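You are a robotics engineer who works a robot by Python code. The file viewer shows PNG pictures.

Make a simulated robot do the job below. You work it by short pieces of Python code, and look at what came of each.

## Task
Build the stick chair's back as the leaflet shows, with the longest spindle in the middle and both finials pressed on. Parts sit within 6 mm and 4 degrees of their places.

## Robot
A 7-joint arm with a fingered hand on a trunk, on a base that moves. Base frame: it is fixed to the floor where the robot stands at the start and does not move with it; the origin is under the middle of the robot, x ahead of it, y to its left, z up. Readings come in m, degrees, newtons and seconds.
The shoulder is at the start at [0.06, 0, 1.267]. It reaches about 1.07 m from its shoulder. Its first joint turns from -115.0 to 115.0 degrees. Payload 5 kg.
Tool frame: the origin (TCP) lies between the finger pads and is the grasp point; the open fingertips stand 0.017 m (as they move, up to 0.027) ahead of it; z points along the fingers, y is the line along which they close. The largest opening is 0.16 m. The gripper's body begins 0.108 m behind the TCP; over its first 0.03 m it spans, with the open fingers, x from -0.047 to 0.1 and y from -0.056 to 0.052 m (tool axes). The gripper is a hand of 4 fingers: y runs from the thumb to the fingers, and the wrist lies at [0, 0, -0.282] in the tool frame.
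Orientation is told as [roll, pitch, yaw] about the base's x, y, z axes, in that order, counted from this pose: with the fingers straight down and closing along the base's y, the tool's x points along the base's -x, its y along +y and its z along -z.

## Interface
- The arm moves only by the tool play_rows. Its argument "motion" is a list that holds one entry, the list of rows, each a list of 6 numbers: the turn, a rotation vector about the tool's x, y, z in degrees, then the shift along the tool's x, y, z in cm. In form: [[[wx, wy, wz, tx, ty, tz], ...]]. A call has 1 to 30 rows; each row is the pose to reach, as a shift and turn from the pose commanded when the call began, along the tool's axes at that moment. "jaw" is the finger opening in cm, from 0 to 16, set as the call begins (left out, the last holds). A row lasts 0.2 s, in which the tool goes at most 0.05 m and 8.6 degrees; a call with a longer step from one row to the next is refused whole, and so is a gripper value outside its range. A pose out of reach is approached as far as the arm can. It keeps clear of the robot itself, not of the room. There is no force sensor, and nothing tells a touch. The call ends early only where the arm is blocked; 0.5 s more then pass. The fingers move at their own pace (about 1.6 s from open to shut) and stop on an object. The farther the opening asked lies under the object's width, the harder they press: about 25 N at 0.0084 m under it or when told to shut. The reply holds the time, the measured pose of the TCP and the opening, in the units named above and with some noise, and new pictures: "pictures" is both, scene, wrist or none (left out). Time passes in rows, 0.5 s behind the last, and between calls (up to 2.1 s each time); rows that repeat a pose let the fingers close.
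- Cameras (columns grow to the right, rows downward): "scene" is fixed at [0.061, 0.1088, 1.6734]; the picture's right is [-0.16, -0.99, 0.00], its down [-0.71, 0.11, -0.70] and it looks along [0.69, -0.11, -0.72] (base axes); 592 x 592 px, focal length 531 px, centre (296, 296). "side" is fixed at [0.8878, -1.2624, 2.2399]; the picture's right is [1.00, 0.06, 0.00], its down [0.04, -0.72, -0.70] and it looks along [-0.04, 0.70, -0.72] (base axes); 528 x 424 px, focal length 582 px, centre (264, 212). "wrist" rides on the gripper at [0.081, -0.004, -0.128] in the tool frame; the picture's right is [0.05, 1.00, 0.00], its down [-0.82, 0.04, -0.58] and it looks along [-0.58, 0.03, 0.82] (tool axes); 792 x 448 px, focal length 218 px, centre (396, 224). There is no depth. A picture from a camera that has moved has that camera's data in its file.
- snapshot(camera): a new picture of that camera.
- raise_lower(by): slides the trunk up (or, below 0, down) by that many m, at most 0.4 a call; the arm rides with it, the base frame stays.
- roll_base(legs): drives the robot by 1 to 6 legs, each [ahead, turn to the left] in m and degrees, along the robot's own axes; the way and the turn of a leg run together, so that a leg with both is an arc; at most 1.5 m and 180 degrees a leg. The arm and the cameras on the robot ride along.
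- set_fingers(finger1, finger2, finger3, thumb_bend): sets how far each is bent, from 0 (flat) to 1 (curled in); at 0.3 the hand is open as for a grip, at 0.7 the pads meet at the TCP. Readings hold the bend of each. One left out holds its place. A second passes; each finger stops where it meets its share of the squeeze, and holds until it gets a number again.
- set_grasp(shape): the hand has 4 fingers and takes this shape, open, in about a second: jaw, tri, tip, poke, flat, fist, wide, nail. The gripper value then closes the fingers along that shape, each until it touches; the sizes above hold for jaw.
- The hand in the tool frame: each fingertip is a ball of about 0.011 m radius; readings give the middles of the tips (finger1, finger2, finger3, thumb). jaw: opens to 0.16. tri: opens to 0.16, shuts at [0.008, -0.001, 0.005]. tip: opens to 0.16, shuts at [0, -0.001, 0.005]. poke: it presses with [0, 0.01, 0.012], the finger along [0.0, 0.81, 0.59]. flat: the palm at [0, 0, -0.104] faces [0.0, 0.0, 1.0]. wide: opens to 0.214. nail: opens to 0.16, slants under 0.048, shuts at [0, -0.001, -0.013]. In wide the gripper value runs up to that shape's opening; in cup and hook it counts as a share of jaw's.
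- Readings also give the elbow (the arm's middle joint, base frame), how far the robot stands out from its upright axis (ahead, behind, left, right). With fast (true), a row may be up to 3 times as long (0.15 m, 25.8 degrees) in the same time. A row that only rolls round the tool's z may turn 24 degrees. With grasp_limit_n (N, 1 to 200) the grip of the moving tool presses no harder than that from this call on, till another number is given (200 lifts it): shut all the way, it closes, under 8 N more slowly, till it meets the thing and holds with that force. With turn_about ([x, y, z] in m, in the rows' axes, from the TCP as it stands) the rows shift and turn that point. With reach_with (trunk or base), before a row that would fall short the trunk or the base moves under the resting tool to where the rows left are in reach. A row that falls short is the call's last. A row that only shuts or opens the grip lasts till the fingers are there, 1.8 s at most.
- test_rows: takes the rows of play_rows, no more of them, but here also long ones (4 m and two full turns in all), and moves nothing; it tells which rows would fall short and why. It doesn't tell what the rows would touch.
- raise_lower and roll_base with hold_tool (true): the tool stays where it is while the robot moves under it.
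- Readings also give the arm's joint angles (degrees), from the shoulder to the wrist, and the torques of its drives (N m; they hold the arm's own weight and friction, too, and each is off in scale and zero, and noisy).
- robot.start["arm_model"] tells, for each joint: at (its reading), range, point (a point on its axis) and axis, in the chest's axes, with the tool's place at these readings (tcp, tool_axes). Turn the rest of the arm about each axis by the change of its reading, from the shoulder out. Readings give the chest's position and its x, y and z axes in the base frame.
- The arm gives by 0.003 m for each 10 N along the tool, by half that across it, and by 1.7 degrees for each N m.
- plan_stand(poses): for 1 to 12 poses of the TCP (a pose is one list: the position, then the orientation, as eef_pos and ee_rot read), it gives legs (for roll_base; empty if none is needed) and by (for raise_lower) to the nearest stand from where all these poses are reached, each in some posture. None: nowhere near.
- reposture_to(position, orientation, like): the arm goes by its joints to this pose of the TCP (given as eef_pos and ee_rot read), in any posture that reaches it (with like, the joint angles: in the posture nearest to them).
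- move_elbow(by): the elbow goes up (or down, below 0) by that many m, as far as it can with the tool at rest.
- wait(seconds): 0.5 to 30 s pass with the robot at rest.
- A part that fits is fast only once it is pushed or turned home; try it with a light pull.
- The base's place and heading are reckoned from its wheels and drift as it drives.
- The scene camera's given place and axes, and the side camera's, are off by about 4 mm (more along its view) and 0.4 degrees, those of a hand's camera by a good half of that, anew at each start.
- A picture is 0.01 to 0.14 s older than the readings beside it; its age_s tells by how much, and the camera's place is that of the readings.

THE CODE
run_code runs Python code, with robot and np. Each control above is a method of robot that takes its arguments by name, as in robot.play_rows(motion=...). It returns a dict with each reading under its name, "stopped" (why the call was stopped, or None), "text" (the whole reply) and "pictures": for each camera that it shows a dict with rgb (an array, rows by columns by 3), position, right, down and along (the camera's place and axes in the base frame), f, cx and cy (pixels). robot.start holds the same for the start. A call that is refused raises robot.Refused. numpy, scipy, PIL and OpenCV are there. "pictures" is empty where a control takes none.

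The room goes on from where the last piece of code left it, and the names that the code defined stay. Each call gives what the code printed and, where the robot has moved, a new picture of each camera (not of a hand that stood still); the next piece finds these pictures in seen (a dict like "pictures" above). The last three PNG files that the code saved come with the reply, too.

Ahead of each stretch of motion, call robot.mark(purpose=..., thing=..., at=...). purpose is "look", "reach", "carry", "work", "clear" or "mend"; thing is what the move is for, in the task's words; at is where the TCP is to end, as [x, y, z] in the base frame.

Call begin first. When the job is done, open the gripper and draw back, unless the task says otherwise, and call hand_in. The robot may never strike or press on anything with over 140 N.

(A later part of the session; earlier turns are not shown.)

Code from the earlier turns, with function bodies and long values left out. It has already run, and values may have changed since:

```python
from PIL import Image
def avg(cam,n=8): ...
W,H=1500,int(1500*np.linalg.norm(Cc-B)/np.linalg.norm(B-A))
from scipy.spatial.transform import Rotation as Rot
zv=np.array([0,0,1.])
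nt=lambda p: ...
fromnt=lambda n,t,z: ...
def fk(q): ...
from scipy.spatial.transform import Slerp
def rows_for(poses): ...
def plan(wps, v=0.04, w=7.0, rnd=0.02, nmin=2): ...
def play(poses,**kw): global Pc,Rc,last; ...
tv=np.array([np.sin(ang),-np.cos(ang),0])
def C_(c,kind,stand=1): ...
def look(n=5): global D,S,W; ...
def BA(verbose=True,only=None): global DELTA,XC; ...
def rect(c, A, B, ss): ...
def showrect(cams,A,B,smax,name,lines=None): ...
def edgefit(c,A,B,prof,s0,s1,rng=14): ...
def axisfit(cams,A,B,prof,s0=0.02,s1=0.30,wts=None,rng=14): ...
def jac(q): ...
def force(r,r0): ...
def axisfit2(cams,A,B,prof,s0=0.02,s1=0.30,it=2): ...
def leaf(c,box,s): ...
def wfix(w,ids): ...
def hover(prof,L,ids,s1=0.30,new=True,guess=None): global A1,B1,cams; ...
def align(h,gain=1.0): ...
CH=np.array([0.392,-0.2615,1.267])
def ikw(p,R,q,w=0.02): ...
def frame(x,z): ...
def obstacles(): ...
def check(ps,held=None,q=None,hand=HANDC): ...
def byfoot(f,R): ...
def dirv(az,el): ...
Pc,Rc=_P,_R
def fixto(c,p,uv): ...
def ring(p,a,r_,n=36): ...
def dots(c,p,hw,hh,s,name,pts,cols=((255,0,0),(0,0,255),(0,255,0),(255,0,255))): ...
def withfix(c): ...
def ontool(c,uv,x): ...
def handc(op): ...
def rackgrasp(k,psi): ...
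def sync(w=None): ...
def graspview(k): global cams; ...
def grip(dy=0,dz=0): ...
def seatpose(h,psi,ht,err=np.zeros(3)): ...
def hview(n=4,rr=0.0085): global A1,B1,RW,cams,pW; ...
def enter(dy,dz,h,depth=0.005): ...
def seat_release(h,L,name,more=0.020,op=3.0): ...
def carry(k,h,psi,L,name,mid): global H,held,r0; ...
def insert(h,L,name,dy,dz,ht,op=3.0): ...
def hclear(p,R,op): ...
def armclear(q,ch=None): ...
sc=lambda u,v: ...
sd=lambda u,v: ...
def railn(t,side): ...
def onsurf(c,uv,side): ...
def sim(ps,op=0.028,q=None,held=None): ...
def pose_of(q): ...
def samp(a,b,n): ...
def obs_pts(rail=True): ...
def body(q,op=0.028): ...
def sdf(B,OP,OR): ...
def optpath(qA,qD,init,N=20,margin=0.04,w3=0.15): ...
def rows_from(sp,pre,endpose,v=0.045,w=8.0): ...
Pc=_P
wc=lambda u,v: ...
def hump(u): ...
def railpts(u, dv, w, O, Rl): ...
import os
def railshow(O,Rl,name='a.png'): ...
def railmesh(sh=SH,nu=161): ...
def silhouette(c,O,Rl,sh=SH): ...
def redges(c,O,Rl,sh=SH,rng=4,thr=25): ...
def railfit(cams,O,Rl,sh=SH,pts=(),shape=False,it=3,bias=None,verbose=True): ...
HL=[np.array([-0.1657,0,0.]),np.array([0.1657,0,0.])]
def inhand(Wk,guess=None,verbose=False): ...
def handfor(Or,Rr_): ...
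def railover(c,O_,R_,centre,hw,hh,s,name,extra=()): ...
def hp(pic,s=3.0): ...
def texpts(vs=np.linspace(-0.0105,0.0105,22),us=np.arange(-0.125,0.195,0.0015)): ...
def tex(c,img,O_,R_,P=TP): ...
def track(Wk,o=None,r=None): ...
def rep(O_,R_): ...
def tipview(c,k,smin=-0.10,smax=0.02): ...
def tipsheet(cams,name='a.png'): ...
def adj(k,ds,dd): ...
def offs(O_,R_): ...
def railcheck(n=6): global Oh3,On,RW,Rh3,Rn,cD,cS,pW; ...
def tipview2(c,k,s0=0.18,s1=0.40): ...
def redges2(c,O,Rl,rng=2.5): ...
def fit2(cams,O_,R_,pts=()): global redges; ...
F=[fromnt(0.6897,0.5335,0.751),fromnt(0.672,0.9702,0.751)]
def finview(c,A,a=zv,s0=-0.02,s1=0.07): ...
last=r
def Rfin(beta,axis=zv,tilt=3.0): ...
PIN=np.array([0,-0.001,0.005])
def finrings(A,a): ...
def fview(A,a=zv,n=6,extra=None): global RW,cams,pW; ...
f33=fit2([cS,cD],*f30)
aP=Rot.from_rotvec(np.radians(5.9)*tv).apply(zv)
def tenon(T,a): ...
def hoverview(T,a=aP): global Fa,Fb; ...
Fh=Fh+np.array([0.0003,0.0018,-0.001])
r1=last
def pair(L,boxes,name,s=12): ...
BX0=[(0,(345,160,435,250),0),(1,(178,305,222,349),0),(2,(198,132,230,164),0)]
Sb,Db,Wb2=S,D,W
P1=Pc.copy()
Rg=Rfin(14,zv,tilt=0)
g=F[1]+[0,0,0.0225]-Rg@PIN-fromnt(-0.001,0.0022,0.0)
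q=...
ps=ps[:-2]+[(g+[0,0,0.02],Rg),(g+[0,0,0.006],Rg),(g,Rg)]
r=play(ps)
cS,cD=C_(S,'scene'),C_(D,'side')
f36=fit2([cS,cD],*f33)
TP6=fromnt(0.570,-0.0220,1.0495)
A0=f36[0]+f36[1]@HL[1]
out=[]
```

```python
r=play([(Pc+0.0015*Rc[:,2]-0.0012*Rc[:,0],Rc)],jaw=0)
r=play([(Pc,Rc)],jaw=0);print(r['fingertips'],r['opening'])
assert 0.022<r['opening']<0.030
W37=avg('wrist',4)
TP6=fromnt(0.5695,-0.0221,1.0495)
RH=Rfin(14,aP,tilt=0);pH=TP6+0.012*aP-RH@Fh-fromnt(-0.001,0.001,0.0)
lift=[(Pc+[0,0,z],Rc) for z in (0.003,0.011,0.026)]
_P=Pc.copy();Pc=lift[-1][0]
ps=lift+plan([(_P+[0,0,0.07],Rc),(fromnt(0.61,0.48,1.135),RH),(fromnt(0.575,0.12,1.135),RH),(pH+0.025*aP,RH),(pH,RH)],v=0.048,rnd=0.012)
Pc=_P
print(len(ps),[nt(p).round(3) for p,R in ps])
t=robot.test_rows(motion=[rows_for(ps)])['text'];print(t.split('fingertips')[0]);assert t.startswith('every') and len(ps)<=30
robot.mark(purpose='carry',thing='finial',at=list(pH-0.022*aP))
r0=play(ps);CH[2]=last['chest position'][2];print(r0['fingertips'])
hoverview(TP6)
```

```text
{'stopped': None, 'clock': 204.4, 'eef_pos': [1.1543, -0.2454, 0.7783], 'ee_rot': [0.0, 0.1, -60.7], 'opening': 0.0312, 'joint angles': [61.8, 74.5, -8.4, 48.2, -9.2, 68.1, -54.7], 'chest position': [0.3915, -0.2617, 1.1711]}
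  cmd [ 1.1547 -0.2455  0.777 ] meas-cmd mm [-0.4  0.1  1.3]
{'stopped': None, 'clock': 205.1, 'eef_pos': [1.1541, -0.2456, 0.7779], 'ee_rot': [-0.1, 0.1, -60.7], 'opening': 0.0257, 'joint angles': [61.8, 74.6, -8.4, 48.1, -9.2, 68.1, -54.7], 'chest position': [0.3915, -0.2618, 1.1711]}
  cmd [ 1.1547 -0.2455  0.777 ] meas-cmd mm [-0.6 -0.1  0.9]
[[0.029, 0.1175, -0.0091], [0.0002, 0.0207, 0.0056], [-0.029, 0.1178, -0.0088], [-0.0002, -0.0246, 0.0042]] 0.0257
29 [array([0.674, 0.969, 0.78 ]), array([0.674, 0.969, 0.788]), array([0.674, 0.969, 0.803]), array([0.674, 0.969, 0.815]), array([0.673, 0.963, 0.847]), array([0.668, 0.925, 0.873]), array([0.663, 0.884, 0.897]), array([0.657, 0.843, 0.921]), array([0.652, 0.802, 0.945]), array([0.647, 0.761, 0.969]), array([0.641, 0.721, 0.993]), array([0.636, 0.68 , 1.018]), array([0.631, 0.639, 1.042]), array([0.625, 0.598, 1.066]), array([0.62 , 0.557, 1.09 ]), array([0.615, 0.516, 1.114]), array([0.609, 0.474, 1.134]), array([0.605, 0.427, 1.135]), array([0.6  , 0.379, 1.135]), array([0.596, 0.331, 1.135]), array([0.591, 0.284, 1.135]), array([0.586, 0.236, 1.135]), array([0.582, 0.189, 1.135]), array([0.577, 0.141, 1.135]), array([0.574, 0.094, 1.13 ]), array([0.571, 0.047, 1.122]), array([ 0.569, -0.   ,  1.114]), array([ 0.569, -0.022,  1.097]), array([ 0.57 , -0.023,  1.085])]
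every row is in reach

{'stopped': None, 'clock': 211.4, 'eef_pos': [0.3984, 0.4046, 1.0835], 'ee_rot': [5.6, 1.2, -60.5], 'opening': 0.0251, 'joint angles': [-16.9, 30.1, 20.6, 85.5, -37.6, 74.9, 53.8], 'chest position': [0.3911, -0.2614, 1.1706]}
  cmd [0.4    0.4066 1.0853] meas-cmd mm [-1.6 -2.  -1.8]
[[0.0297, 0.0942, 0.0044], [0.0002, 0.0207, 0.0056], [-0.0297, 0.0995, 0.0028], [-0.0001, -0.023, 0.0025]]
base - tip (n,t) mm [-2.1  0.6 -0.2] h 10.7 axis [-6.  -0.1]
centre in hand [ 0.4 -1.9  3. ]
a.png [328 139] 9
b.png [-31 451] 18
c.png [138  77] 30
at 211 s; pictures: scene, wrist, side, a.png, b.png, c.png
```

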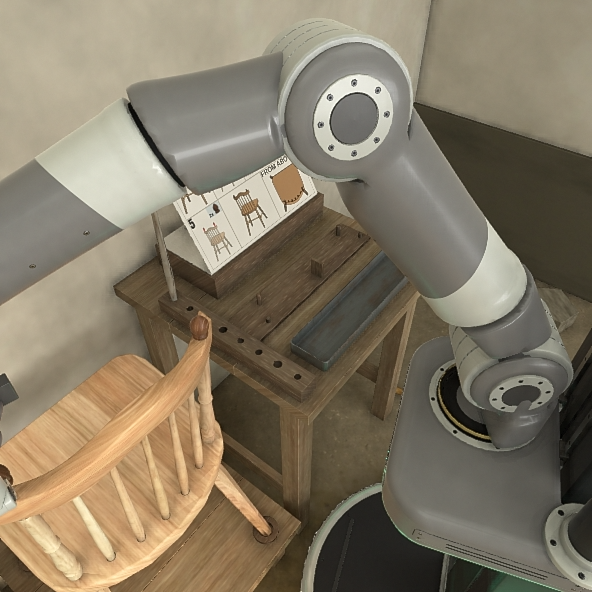

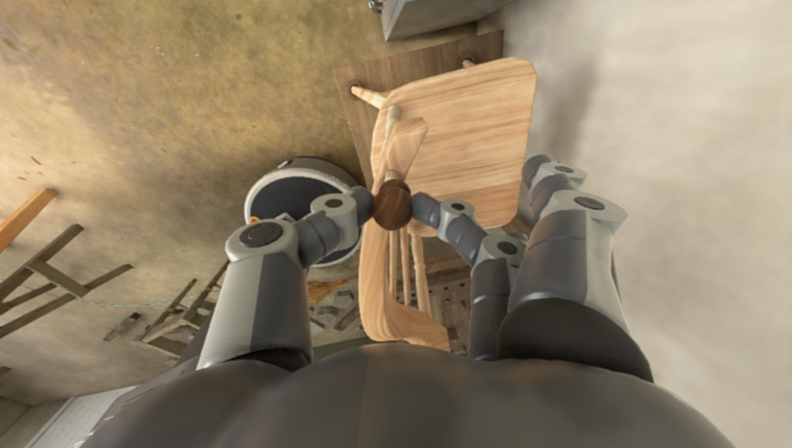

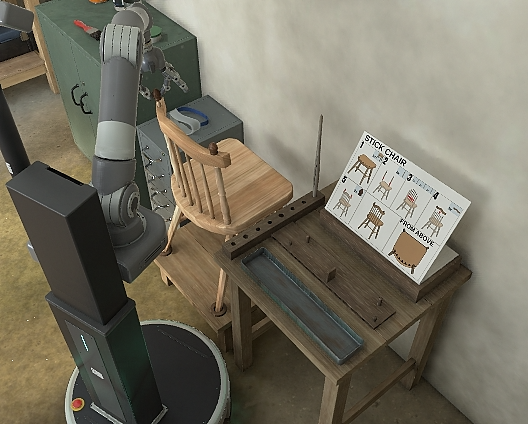

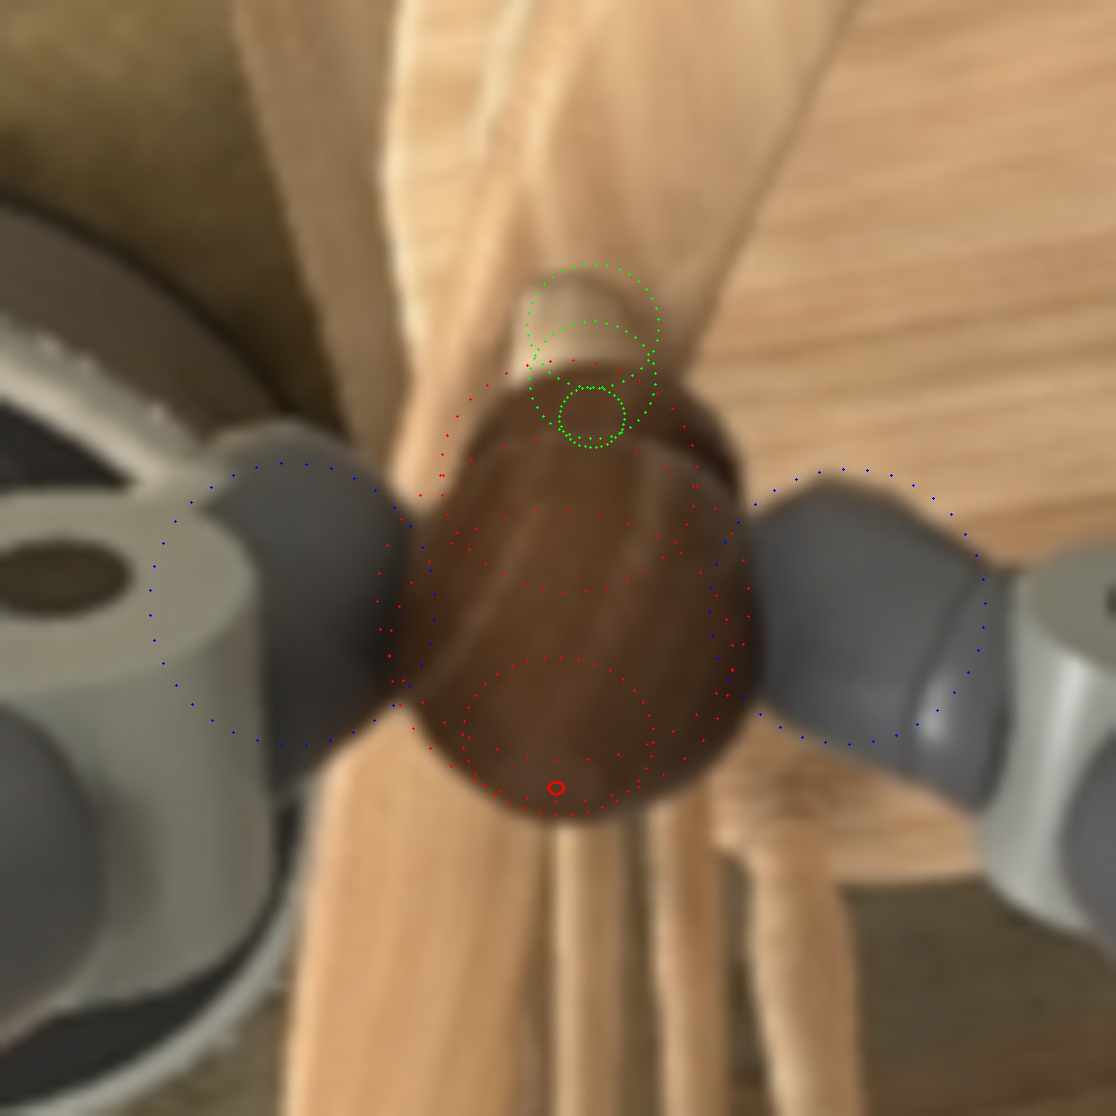

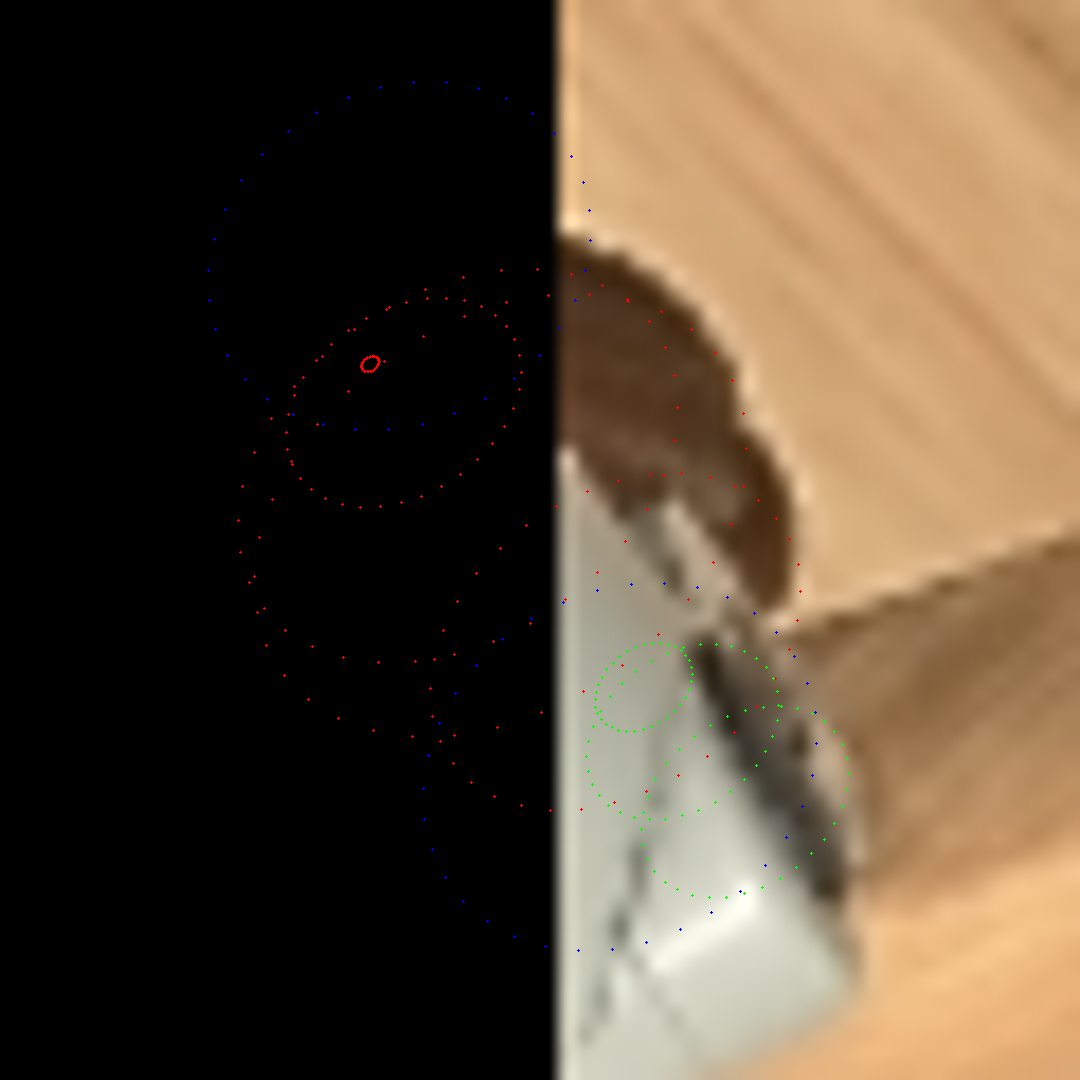

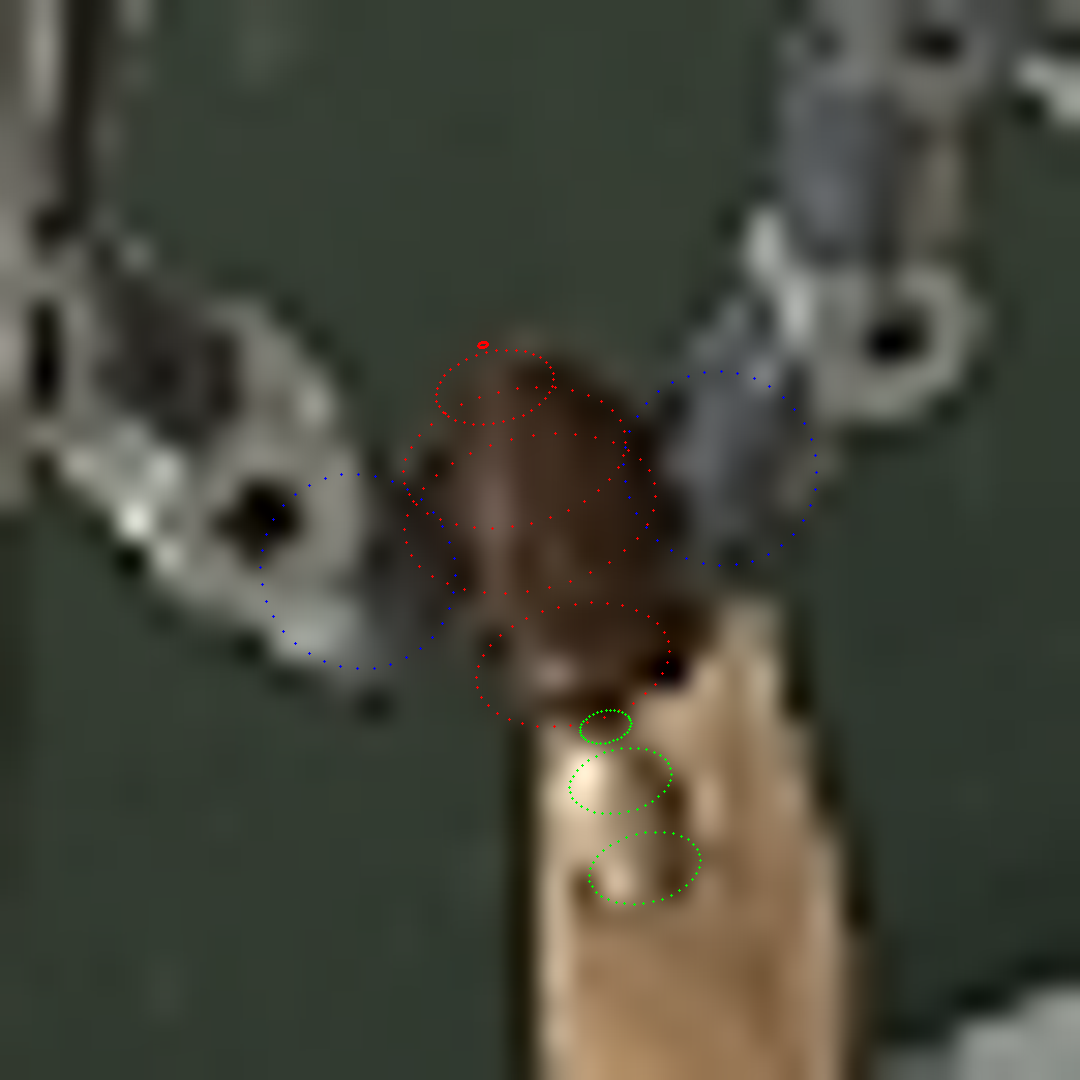

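```python
Ah=np.array([0,-0.04,-1.0]);Ah/=np.linalg.norm(Ah);Fh=Fh+np.array([0,0.0026,0.0])
R1=Rfin(14,aP,tilt=-2.0);base=Pc+Rc@Fh
P1=base-0.0017*Rc[:,1]-R1@Fh
half=Slerp([0,1],Rot.from_matrix([Rc,R1]))(0.6).as_matrix()
r=play([(Pc+0.6*(P1-Pc)-0.002*aP,half)]+[(P1-z*aP,R1) for z in (0.005,0.009,0.013,0.016,0.019,0.022)]);print(force(r,r0),r['fingertips'])
hoverview(TP6)
```

```text
{'stopped': None, 'clock': 213.1, 'eef_pos': [0.3992, 0.4064, 1.0639], 'ee_rot': [3.8, 1.4, -60.6], 'opening': 0.0251, 'joint angles': [-16.2, 32.1, 20.7, 85.5, -36.1, 73.3, 53.5], 'chest position': [0.3911, -0.2615, 1.1706]}
  cmd [0.4009 0.4077 1.0633] meas-cmd mm [-1.7 -1.3  0.6]
(array([-0.2, -0.3,  0.4]), array([-0.1, -0. , -0.1,  0. , -0. , -0. , -0. ])) [[0.0297, 0.0942, 0.0044], [0.0002, 0.0207, 0.0056], [-0.0297, 0.0995, 0.0028], [-0.0001, -0.023, 0.0025]]
base - tip (n,t) mm [-0.2  0.  -0. ] h -9.0 axis [-6.3 -0.1]
centre in hand [ 0.4 -0.1  3. ]
a.png [331 139] 9
b.png [-26 457] 18
c.png [139  81] 30
at 213 s; pictures: scene, wrist, side, a.png, b.png, c.png
```

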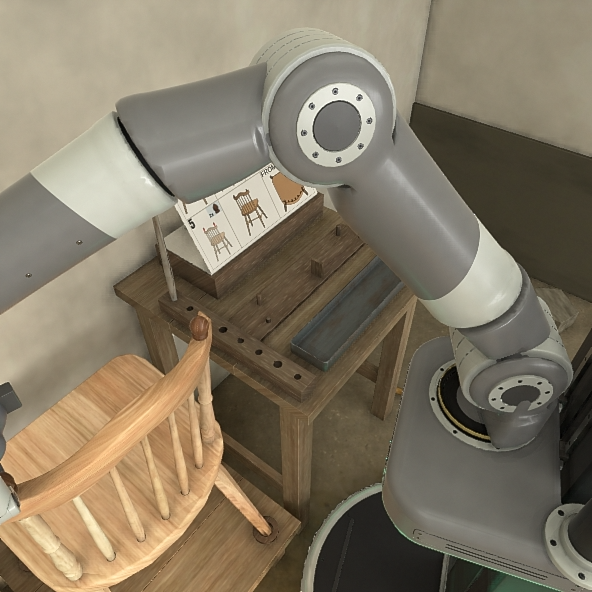

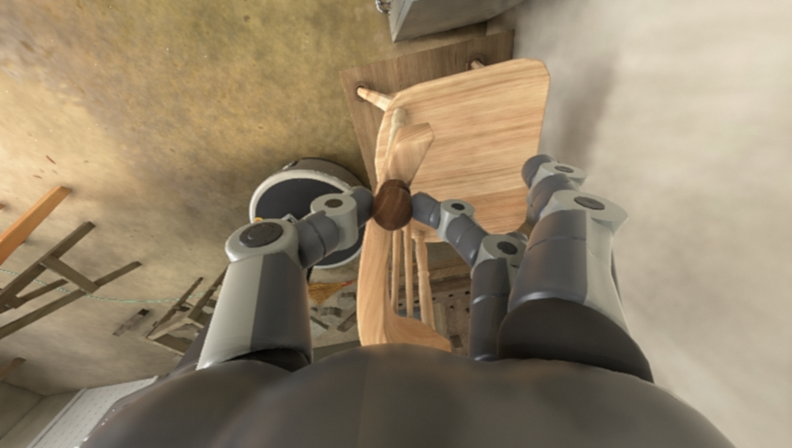

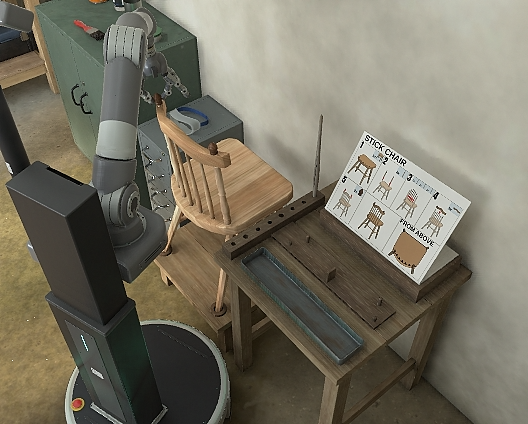

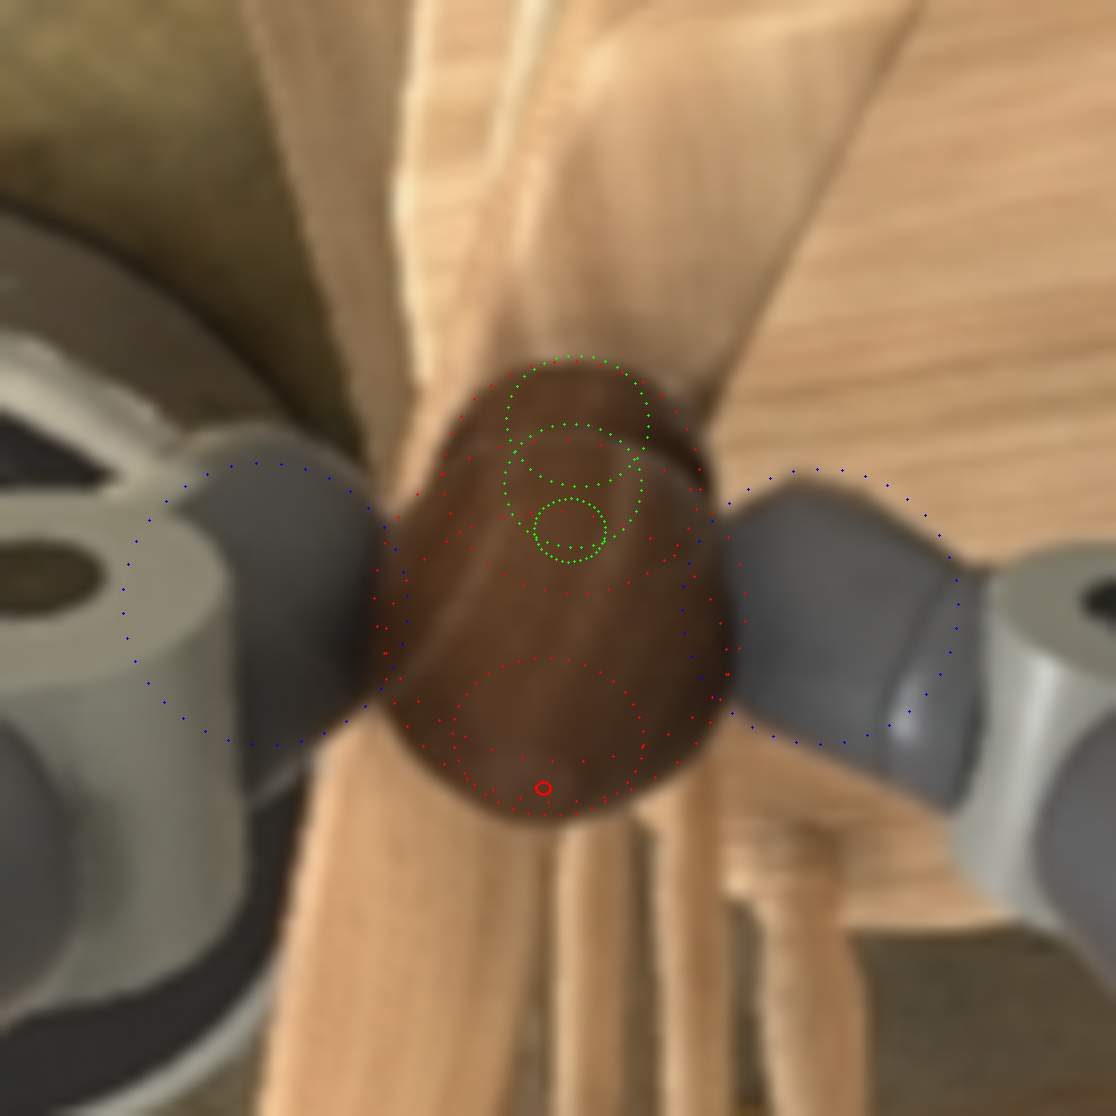

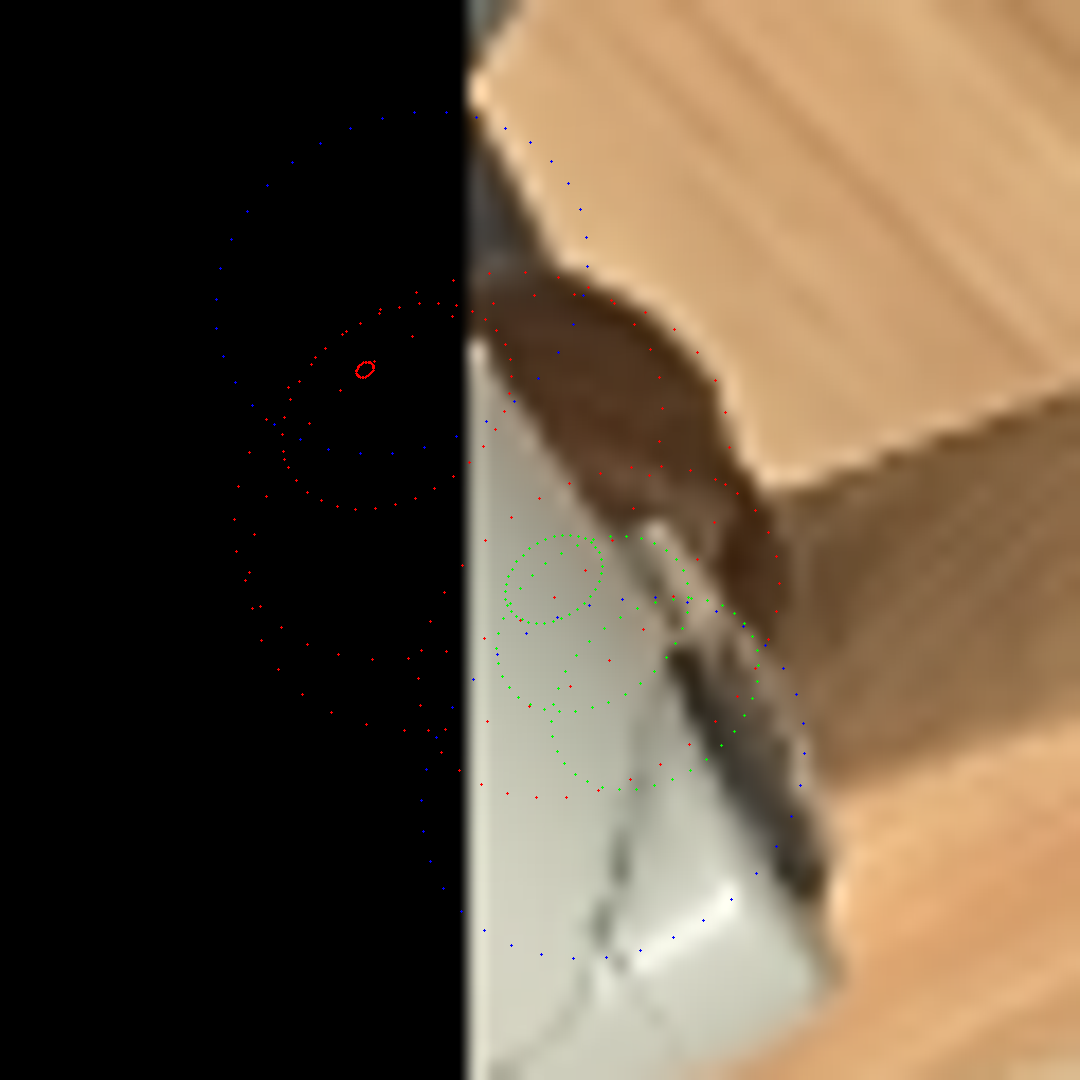

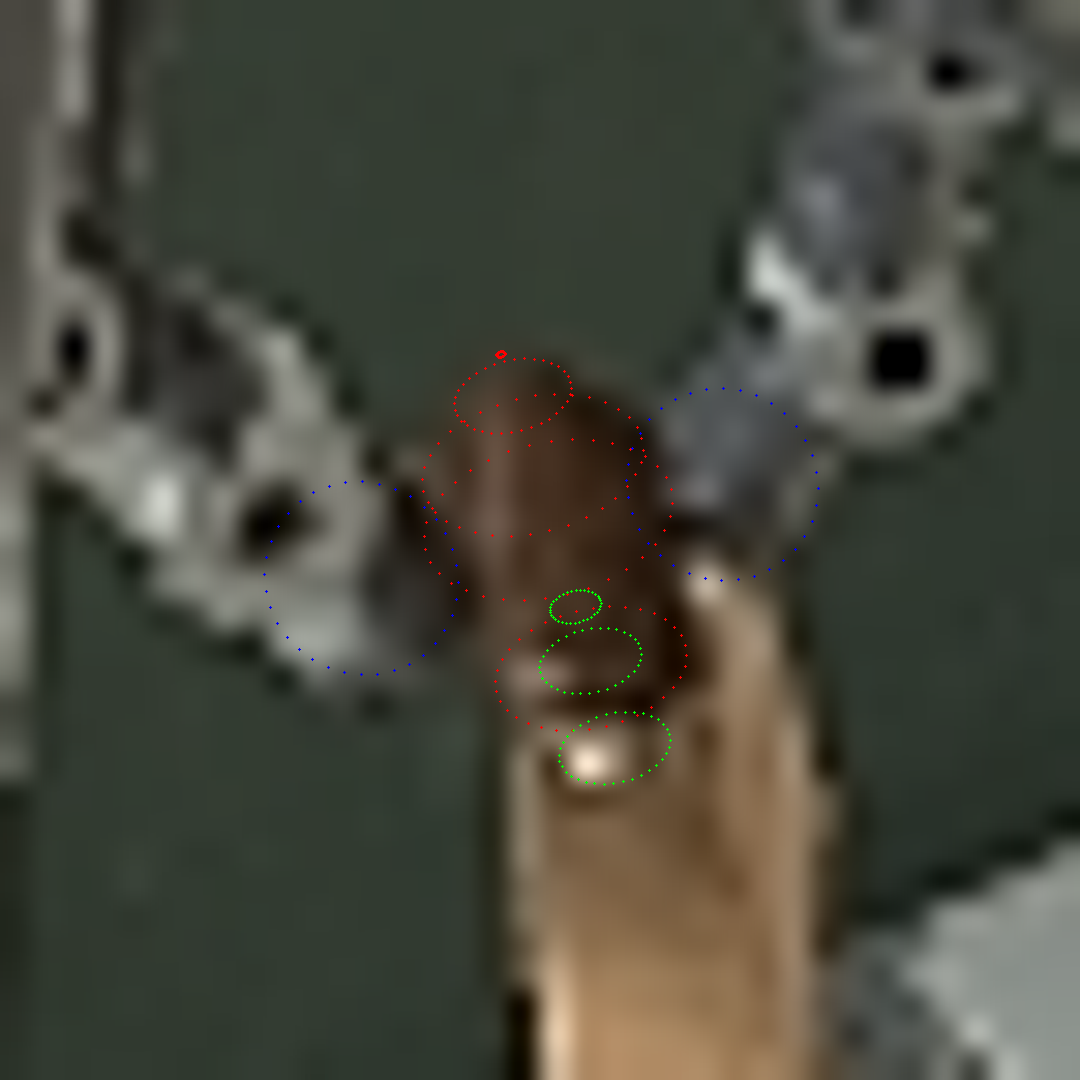

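```python
robot.mark(purpose='work',thing='finial',at=list(Pc-0.012*aP))
r1=last;P1=Pc.copy()
r=play([(P1-z*aP,Rc) for z in (0.003,0.007,0.011,0.014,0.017,0.020,0.022)]);print(force(r,r1),r['fingertips'])
hoverview(TP6);Wb2,Sb,Db=W,S,D;fB=fit2([C_(Sb,'scene'),C_(Db,'side')],*f36)
```

```text
{'stopped': None, 'clock': 215.0, 'eef_pos': [0.4011, 0.4077, 1.0477], 'ee_rot': [4.3, 1.6, -60.6], 'opening': 0.0266, 'joint angles': [-16.4, 33.0, 20.3, 86.5, -35.9, 70.4, 55.1], 'chest position': [0.3917, -0.2639, 1.1699]}
  cmd [0.4025 0.4092 1.0414] meas-cmd mm [-1.4 -1.5  6.3]
(array([ 1.1, -0.8,  7.3]), array([-0.4, -0.2, -0.4,  0.2, -0.1, -0.3, -0. ])) [[0.0297, 0.0942, 0.0044], [0.0, 0.0197, 0.004], [-0.0304, 0.0976, 0.0031], [-0.0004, -0.0223, 0.0031]]
base - tip (n,t) mm [1.7 0.2 0.2] h -25.9 axis [-6.8  0. ]
centre in hand [ 0.4 -0.1  3. ]
a.png [331 139] 9
b.png [-22 461] 18
c.png [141  85] 30
 n 127 med 0.10 mad 0.20
 n 121 med 0.06 mad 0.10
 O [0.5726 0.1426 1.0289] yaw -0.05 slope 0.00 lean 6.80 []
at 215 s; pictures: scene, wrist, side, a.png, b.png, c.png
```

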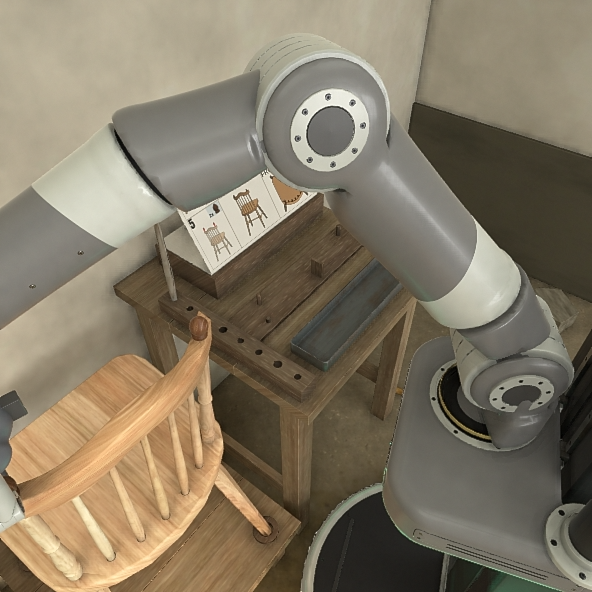

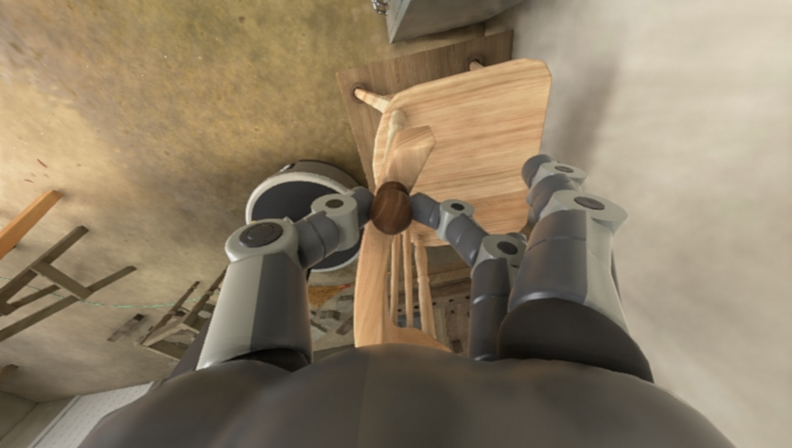

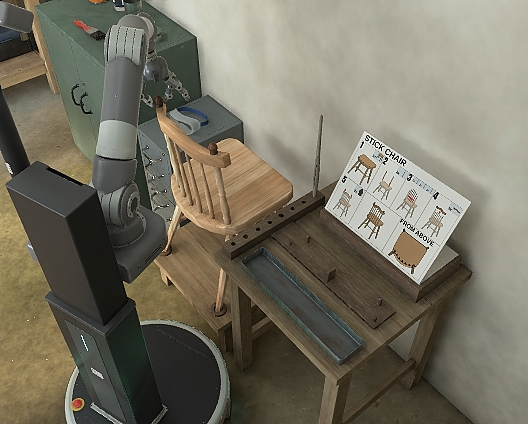

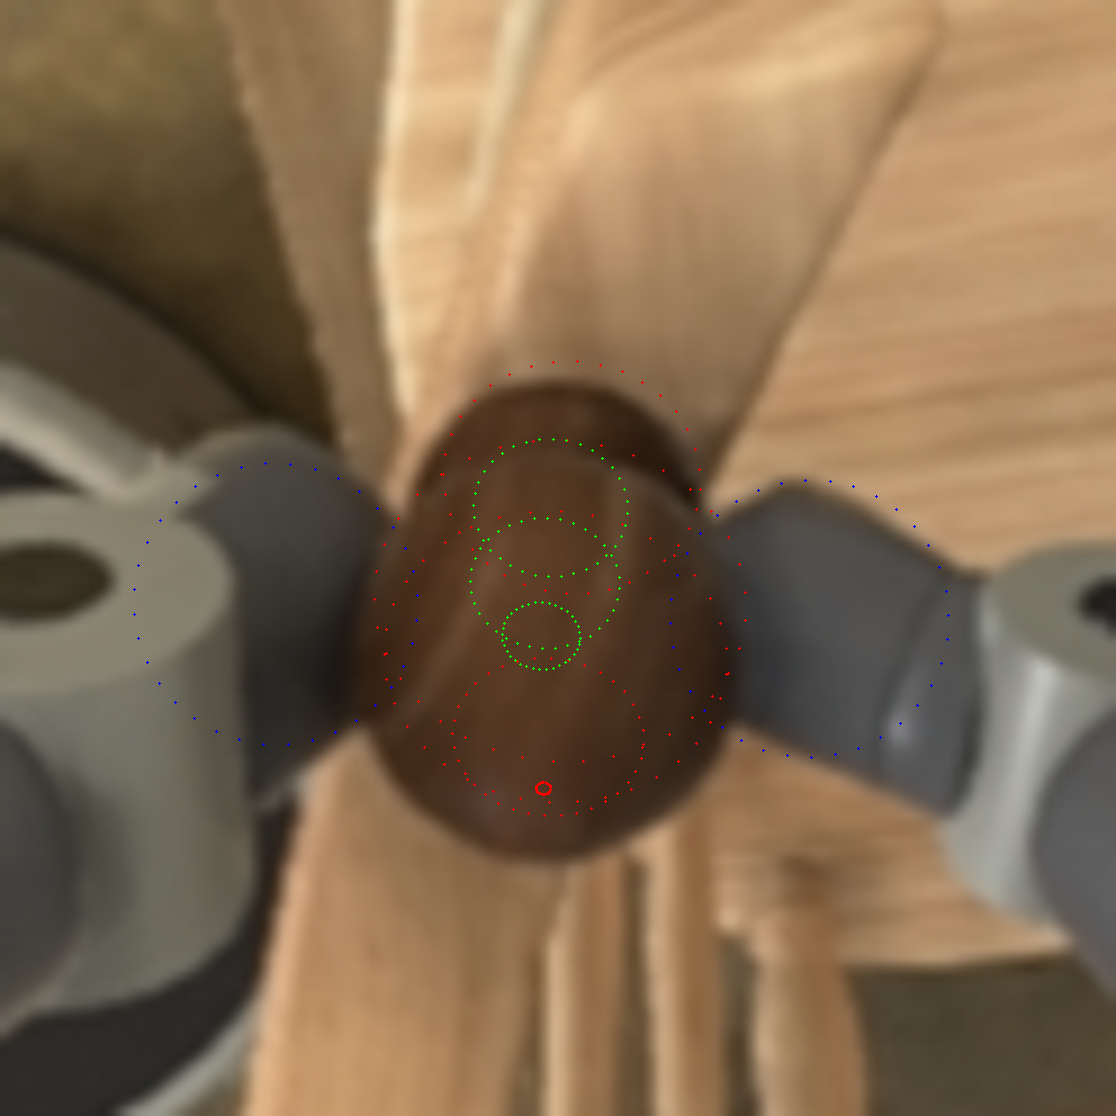

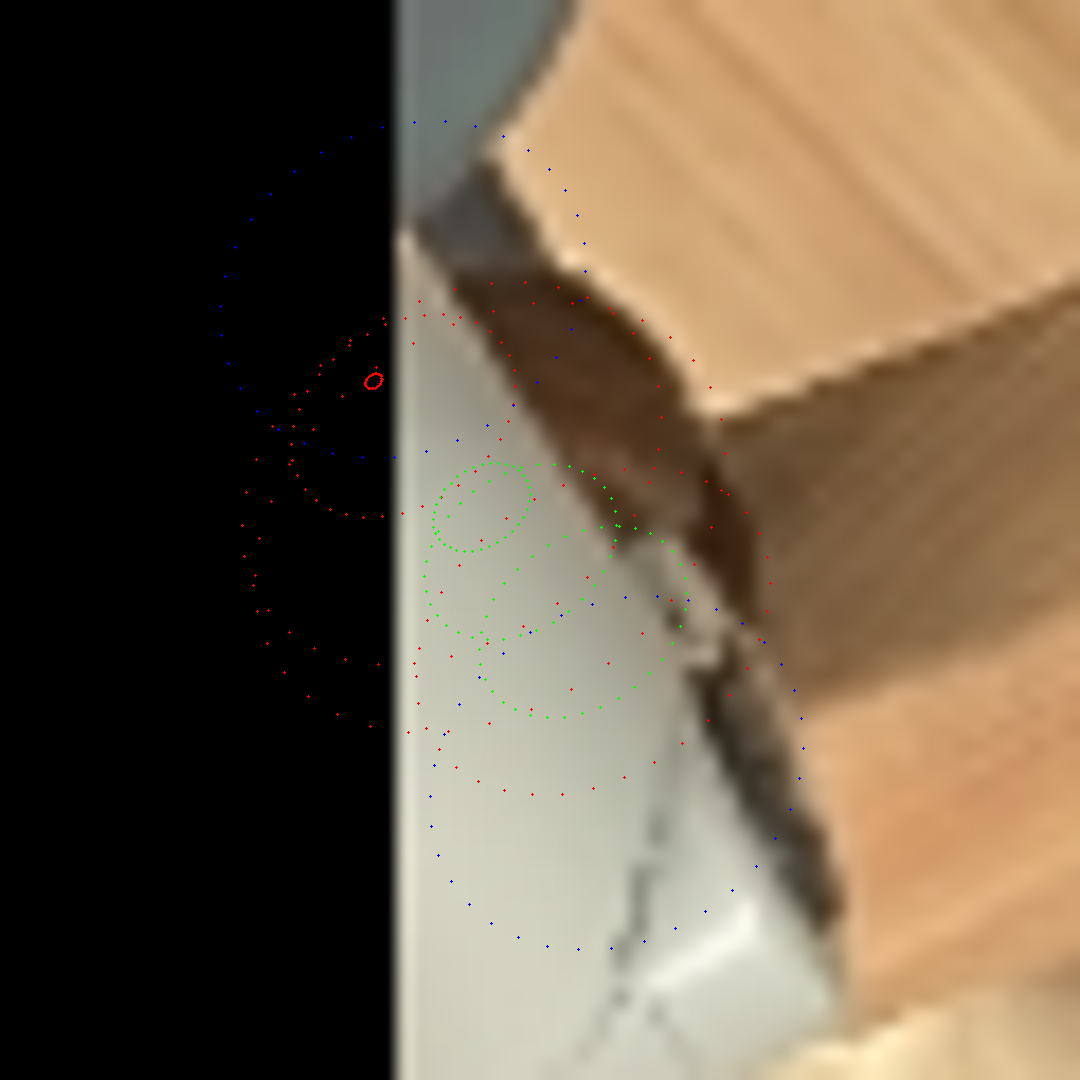

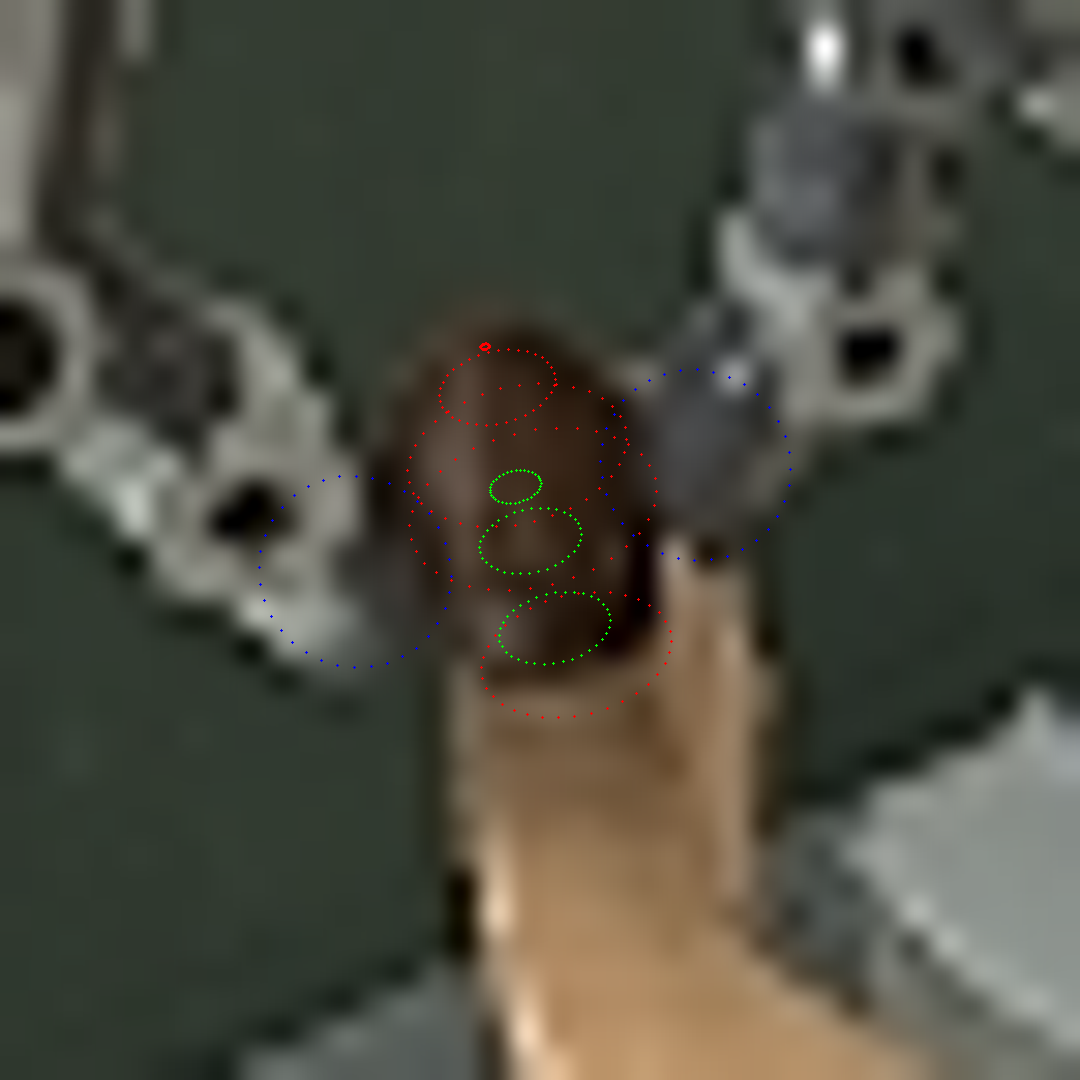

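```python
P1=Pc.copy()
r=play([(P1+z*aP,Rc) for z in (0.004,0.007,0.010,0.0125)]);print(force(r,r1),r['fingertips'])
look(8);Sc,Dc,Wc=S,D,W
BX6=[(0,(335,115,455,235),0),(1,(0,470,50,520),0),(2,(143,86,175,118),0)]
pair([(Wb2,Sb,Db),(W,S,D)],BX6,'a.png')
fC=fit2([C_(S,'scene'),C_(D,'side')],*fB)
```

```text
{'stopped': None, 'clock': 216.1, 'eef_pos': [0.4009, 0.4081, 1.0514], 'ee_rot': [4.2, 1.4, -60.7], 'opening': 0.0256, 'joint angles': [-16.3, 32.7, 20.3, 86.3, -35.8, 71.4, 54.4], 'chest position': [0.3912, -0.2609, 1.1696]}
  cmd [0.4016 0.4084 1.0539] meas-cmd mm [-0.7 -0.3 -2.5]
(array([ 1.9, -0.5, -5.4]), array([-0.1, -0.1, -0.2,  0.1,  0.2, -0.1, -0.1])) [[0.0297, 0.0942, 0.0044], [0.0, 0.0197, 0.004], [-0.0301, 0.0941, 0.0037], [-0.0005, -0.0223, 0.0029]]
 n 127 med 0.10 mad 0.21
 n 123 med 0.03 mad 0.10
 O [0.5726 0.1432 1.0304] yaw -0.04 slope -0.54 lean 6.76 []
at 216 s; pictures: scene, wrist, side, a.png
```

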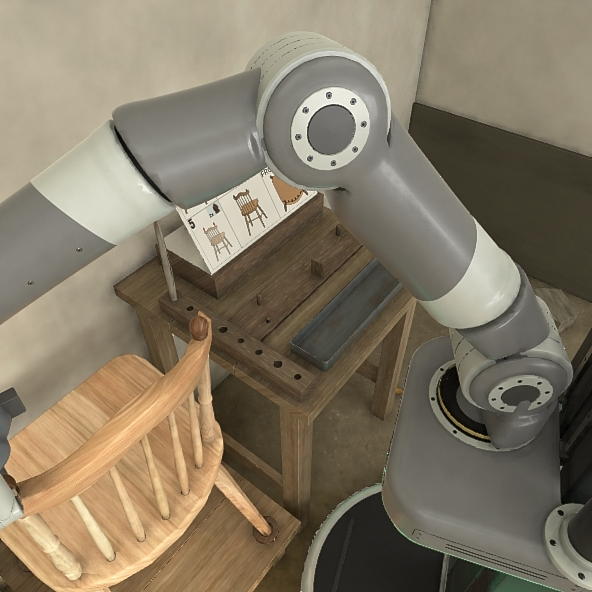

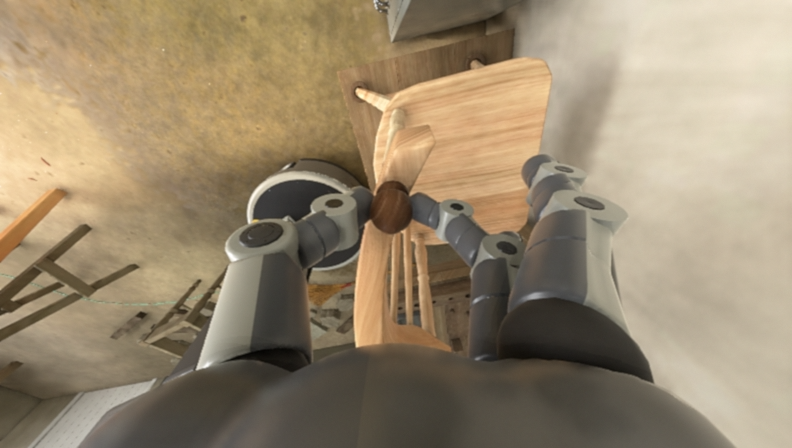

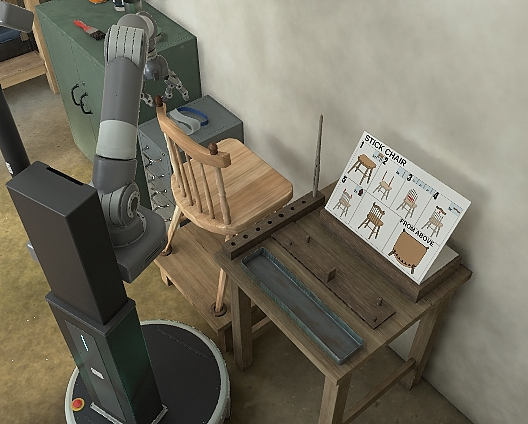

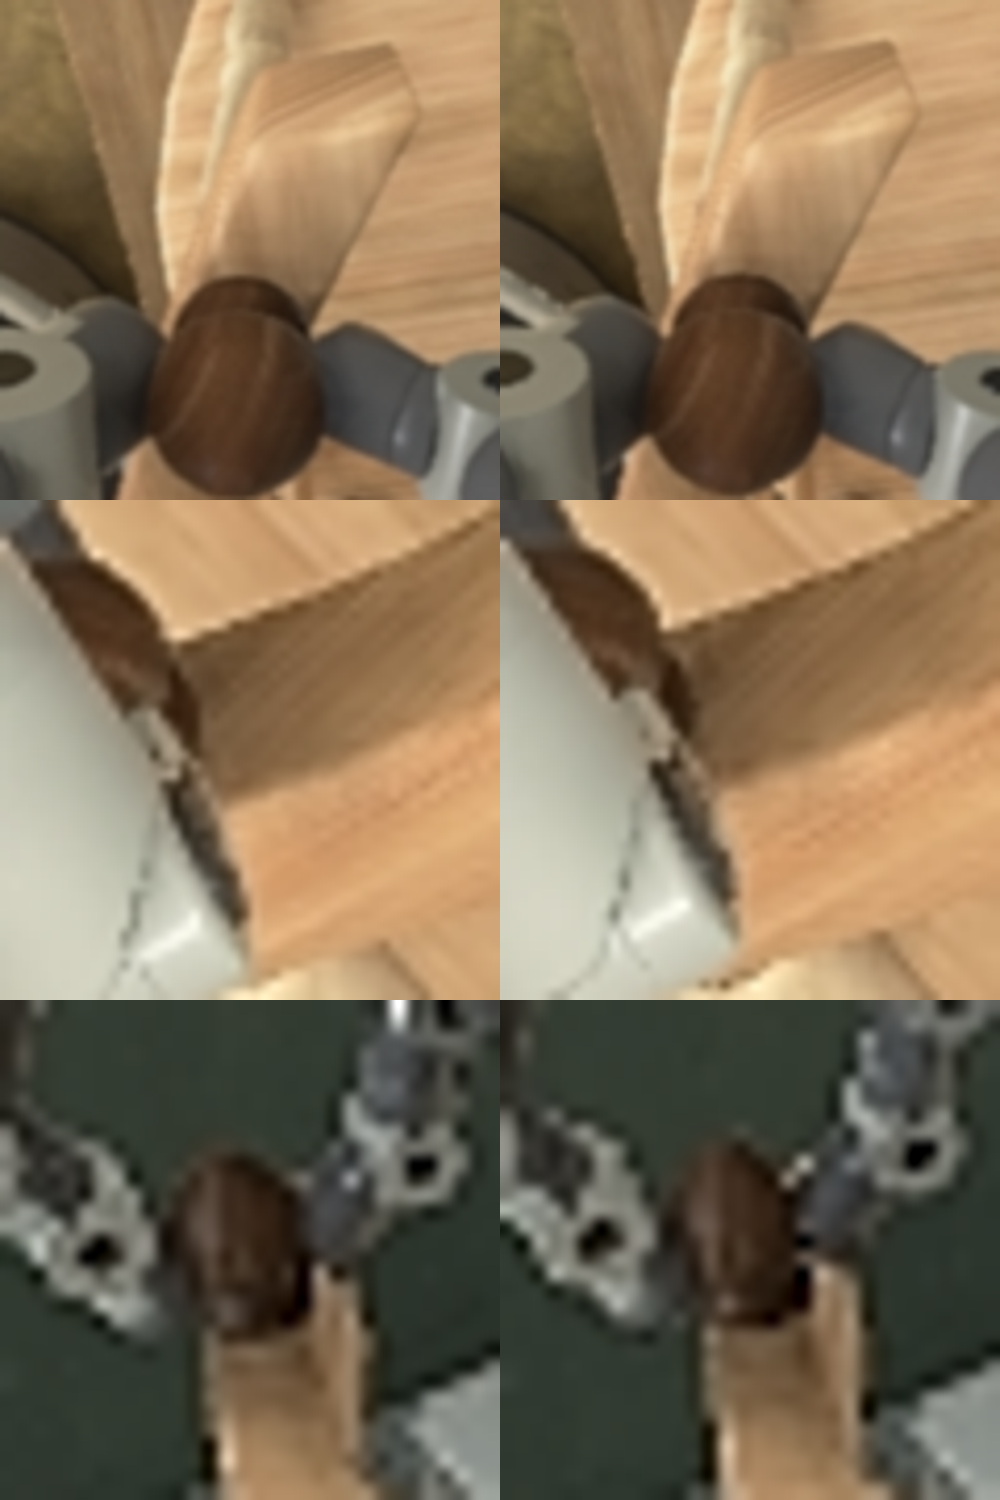

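```python
P1=Pc.copy();sh=-0.0038*tv
r=play([(P1-z*aP+f*sh,Rc) for z,f in ((0.002,0.5),(0.005,1),(0.008,1),(0.011,1),(0.009,1),(0.0065,1))]);print(force(r,r1),r['fingertips'])
look(5);fit2([C_(S,'scene'),C_(D,'side')],*fB)
robot.mark(purpose='clear',thing='finial',at=list(fromnt(0.45,0.15,1.2)))
r=play([(Pc,Rc)],jaw=5.5);print(r['fingertips'],r['opening'])
look(8);fD=fit2([C_(S,'scene'),C_(D,'side')],*fB)
pair([(Wb2,Sb,Db),(Wc,Sc,Dc),(W,S,D)],[(1,(10,505,90,585),0),(1,(185,385,245,445),0),(2,(143,86,175,118),0)],'a.png')
```

```text
{'stopped': None, 'clock': 217.8, 'eef_pos': [0.3985, 0.4098, 1.0488], 'ee_rot': [4.1, 1.4, -60.7], 'opening': 0.0256, 'joint angles': [-16.7, 33.2, 20.1, 86.0, -35.9, 71.0, 54.8], 'chest position': [0.3911, -0.2614, 1.1696]}
  cmd [0.3995 0.4116 1.0474] meas-cmd mm [-1.  -1.8  1.4]
(array([0.3, 1.1, 2.5]), array([-0.3,  0.1, -0.4, -0.2,  0.1,  0.3, -0. ])) [[0.0297, 0.0942, 0.0044], [0.0, 0.0197, 0.004], [-0.0301, 0.0941, 0.0037], [0.0001, -0.0218, 0.0034]]
 n 127 med 0.11 mad 0.21
 n 118 med 0.02 mad 0.09
 O [0.5726 0.1396 1.0284] yaw -0.15 slope 0.06 lean 6.84 []
{'stopped': None, 'clock': 219.2, 'eef_pos': [0.3979, 0.4097, 1.0467], 'ee_rot': [3.7, 1.4, -60.7], 'opening': 0.0558, 'joint angles': [-16.5, 33.5, 20.3, 85.7, -35.6, 71.3, 54.4], 'chest position': [0.3911, -0.2612, 1.1696]}
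  cmd [0.3995 0.4116 1.0474] meas-cmd mm [-1.6 -1.9 -0.7]
[[0.03, 0.1235, -0.0138], [-0.0001, 0.0371, 0.0058], [-0.0305, 0.1235, -0.0136], [0.0001, -0.0397, 0.0042]] 0.0558
 n 130 med 0.08 mad 0.22
 n 118 med -0.00 mad 0.08
 O [0.5724 0.1391 1.0282] yaw -0.10 slope 0.10 lean 6.99 []
at 219 s; pictures: scene, wrist, side, a.png
```

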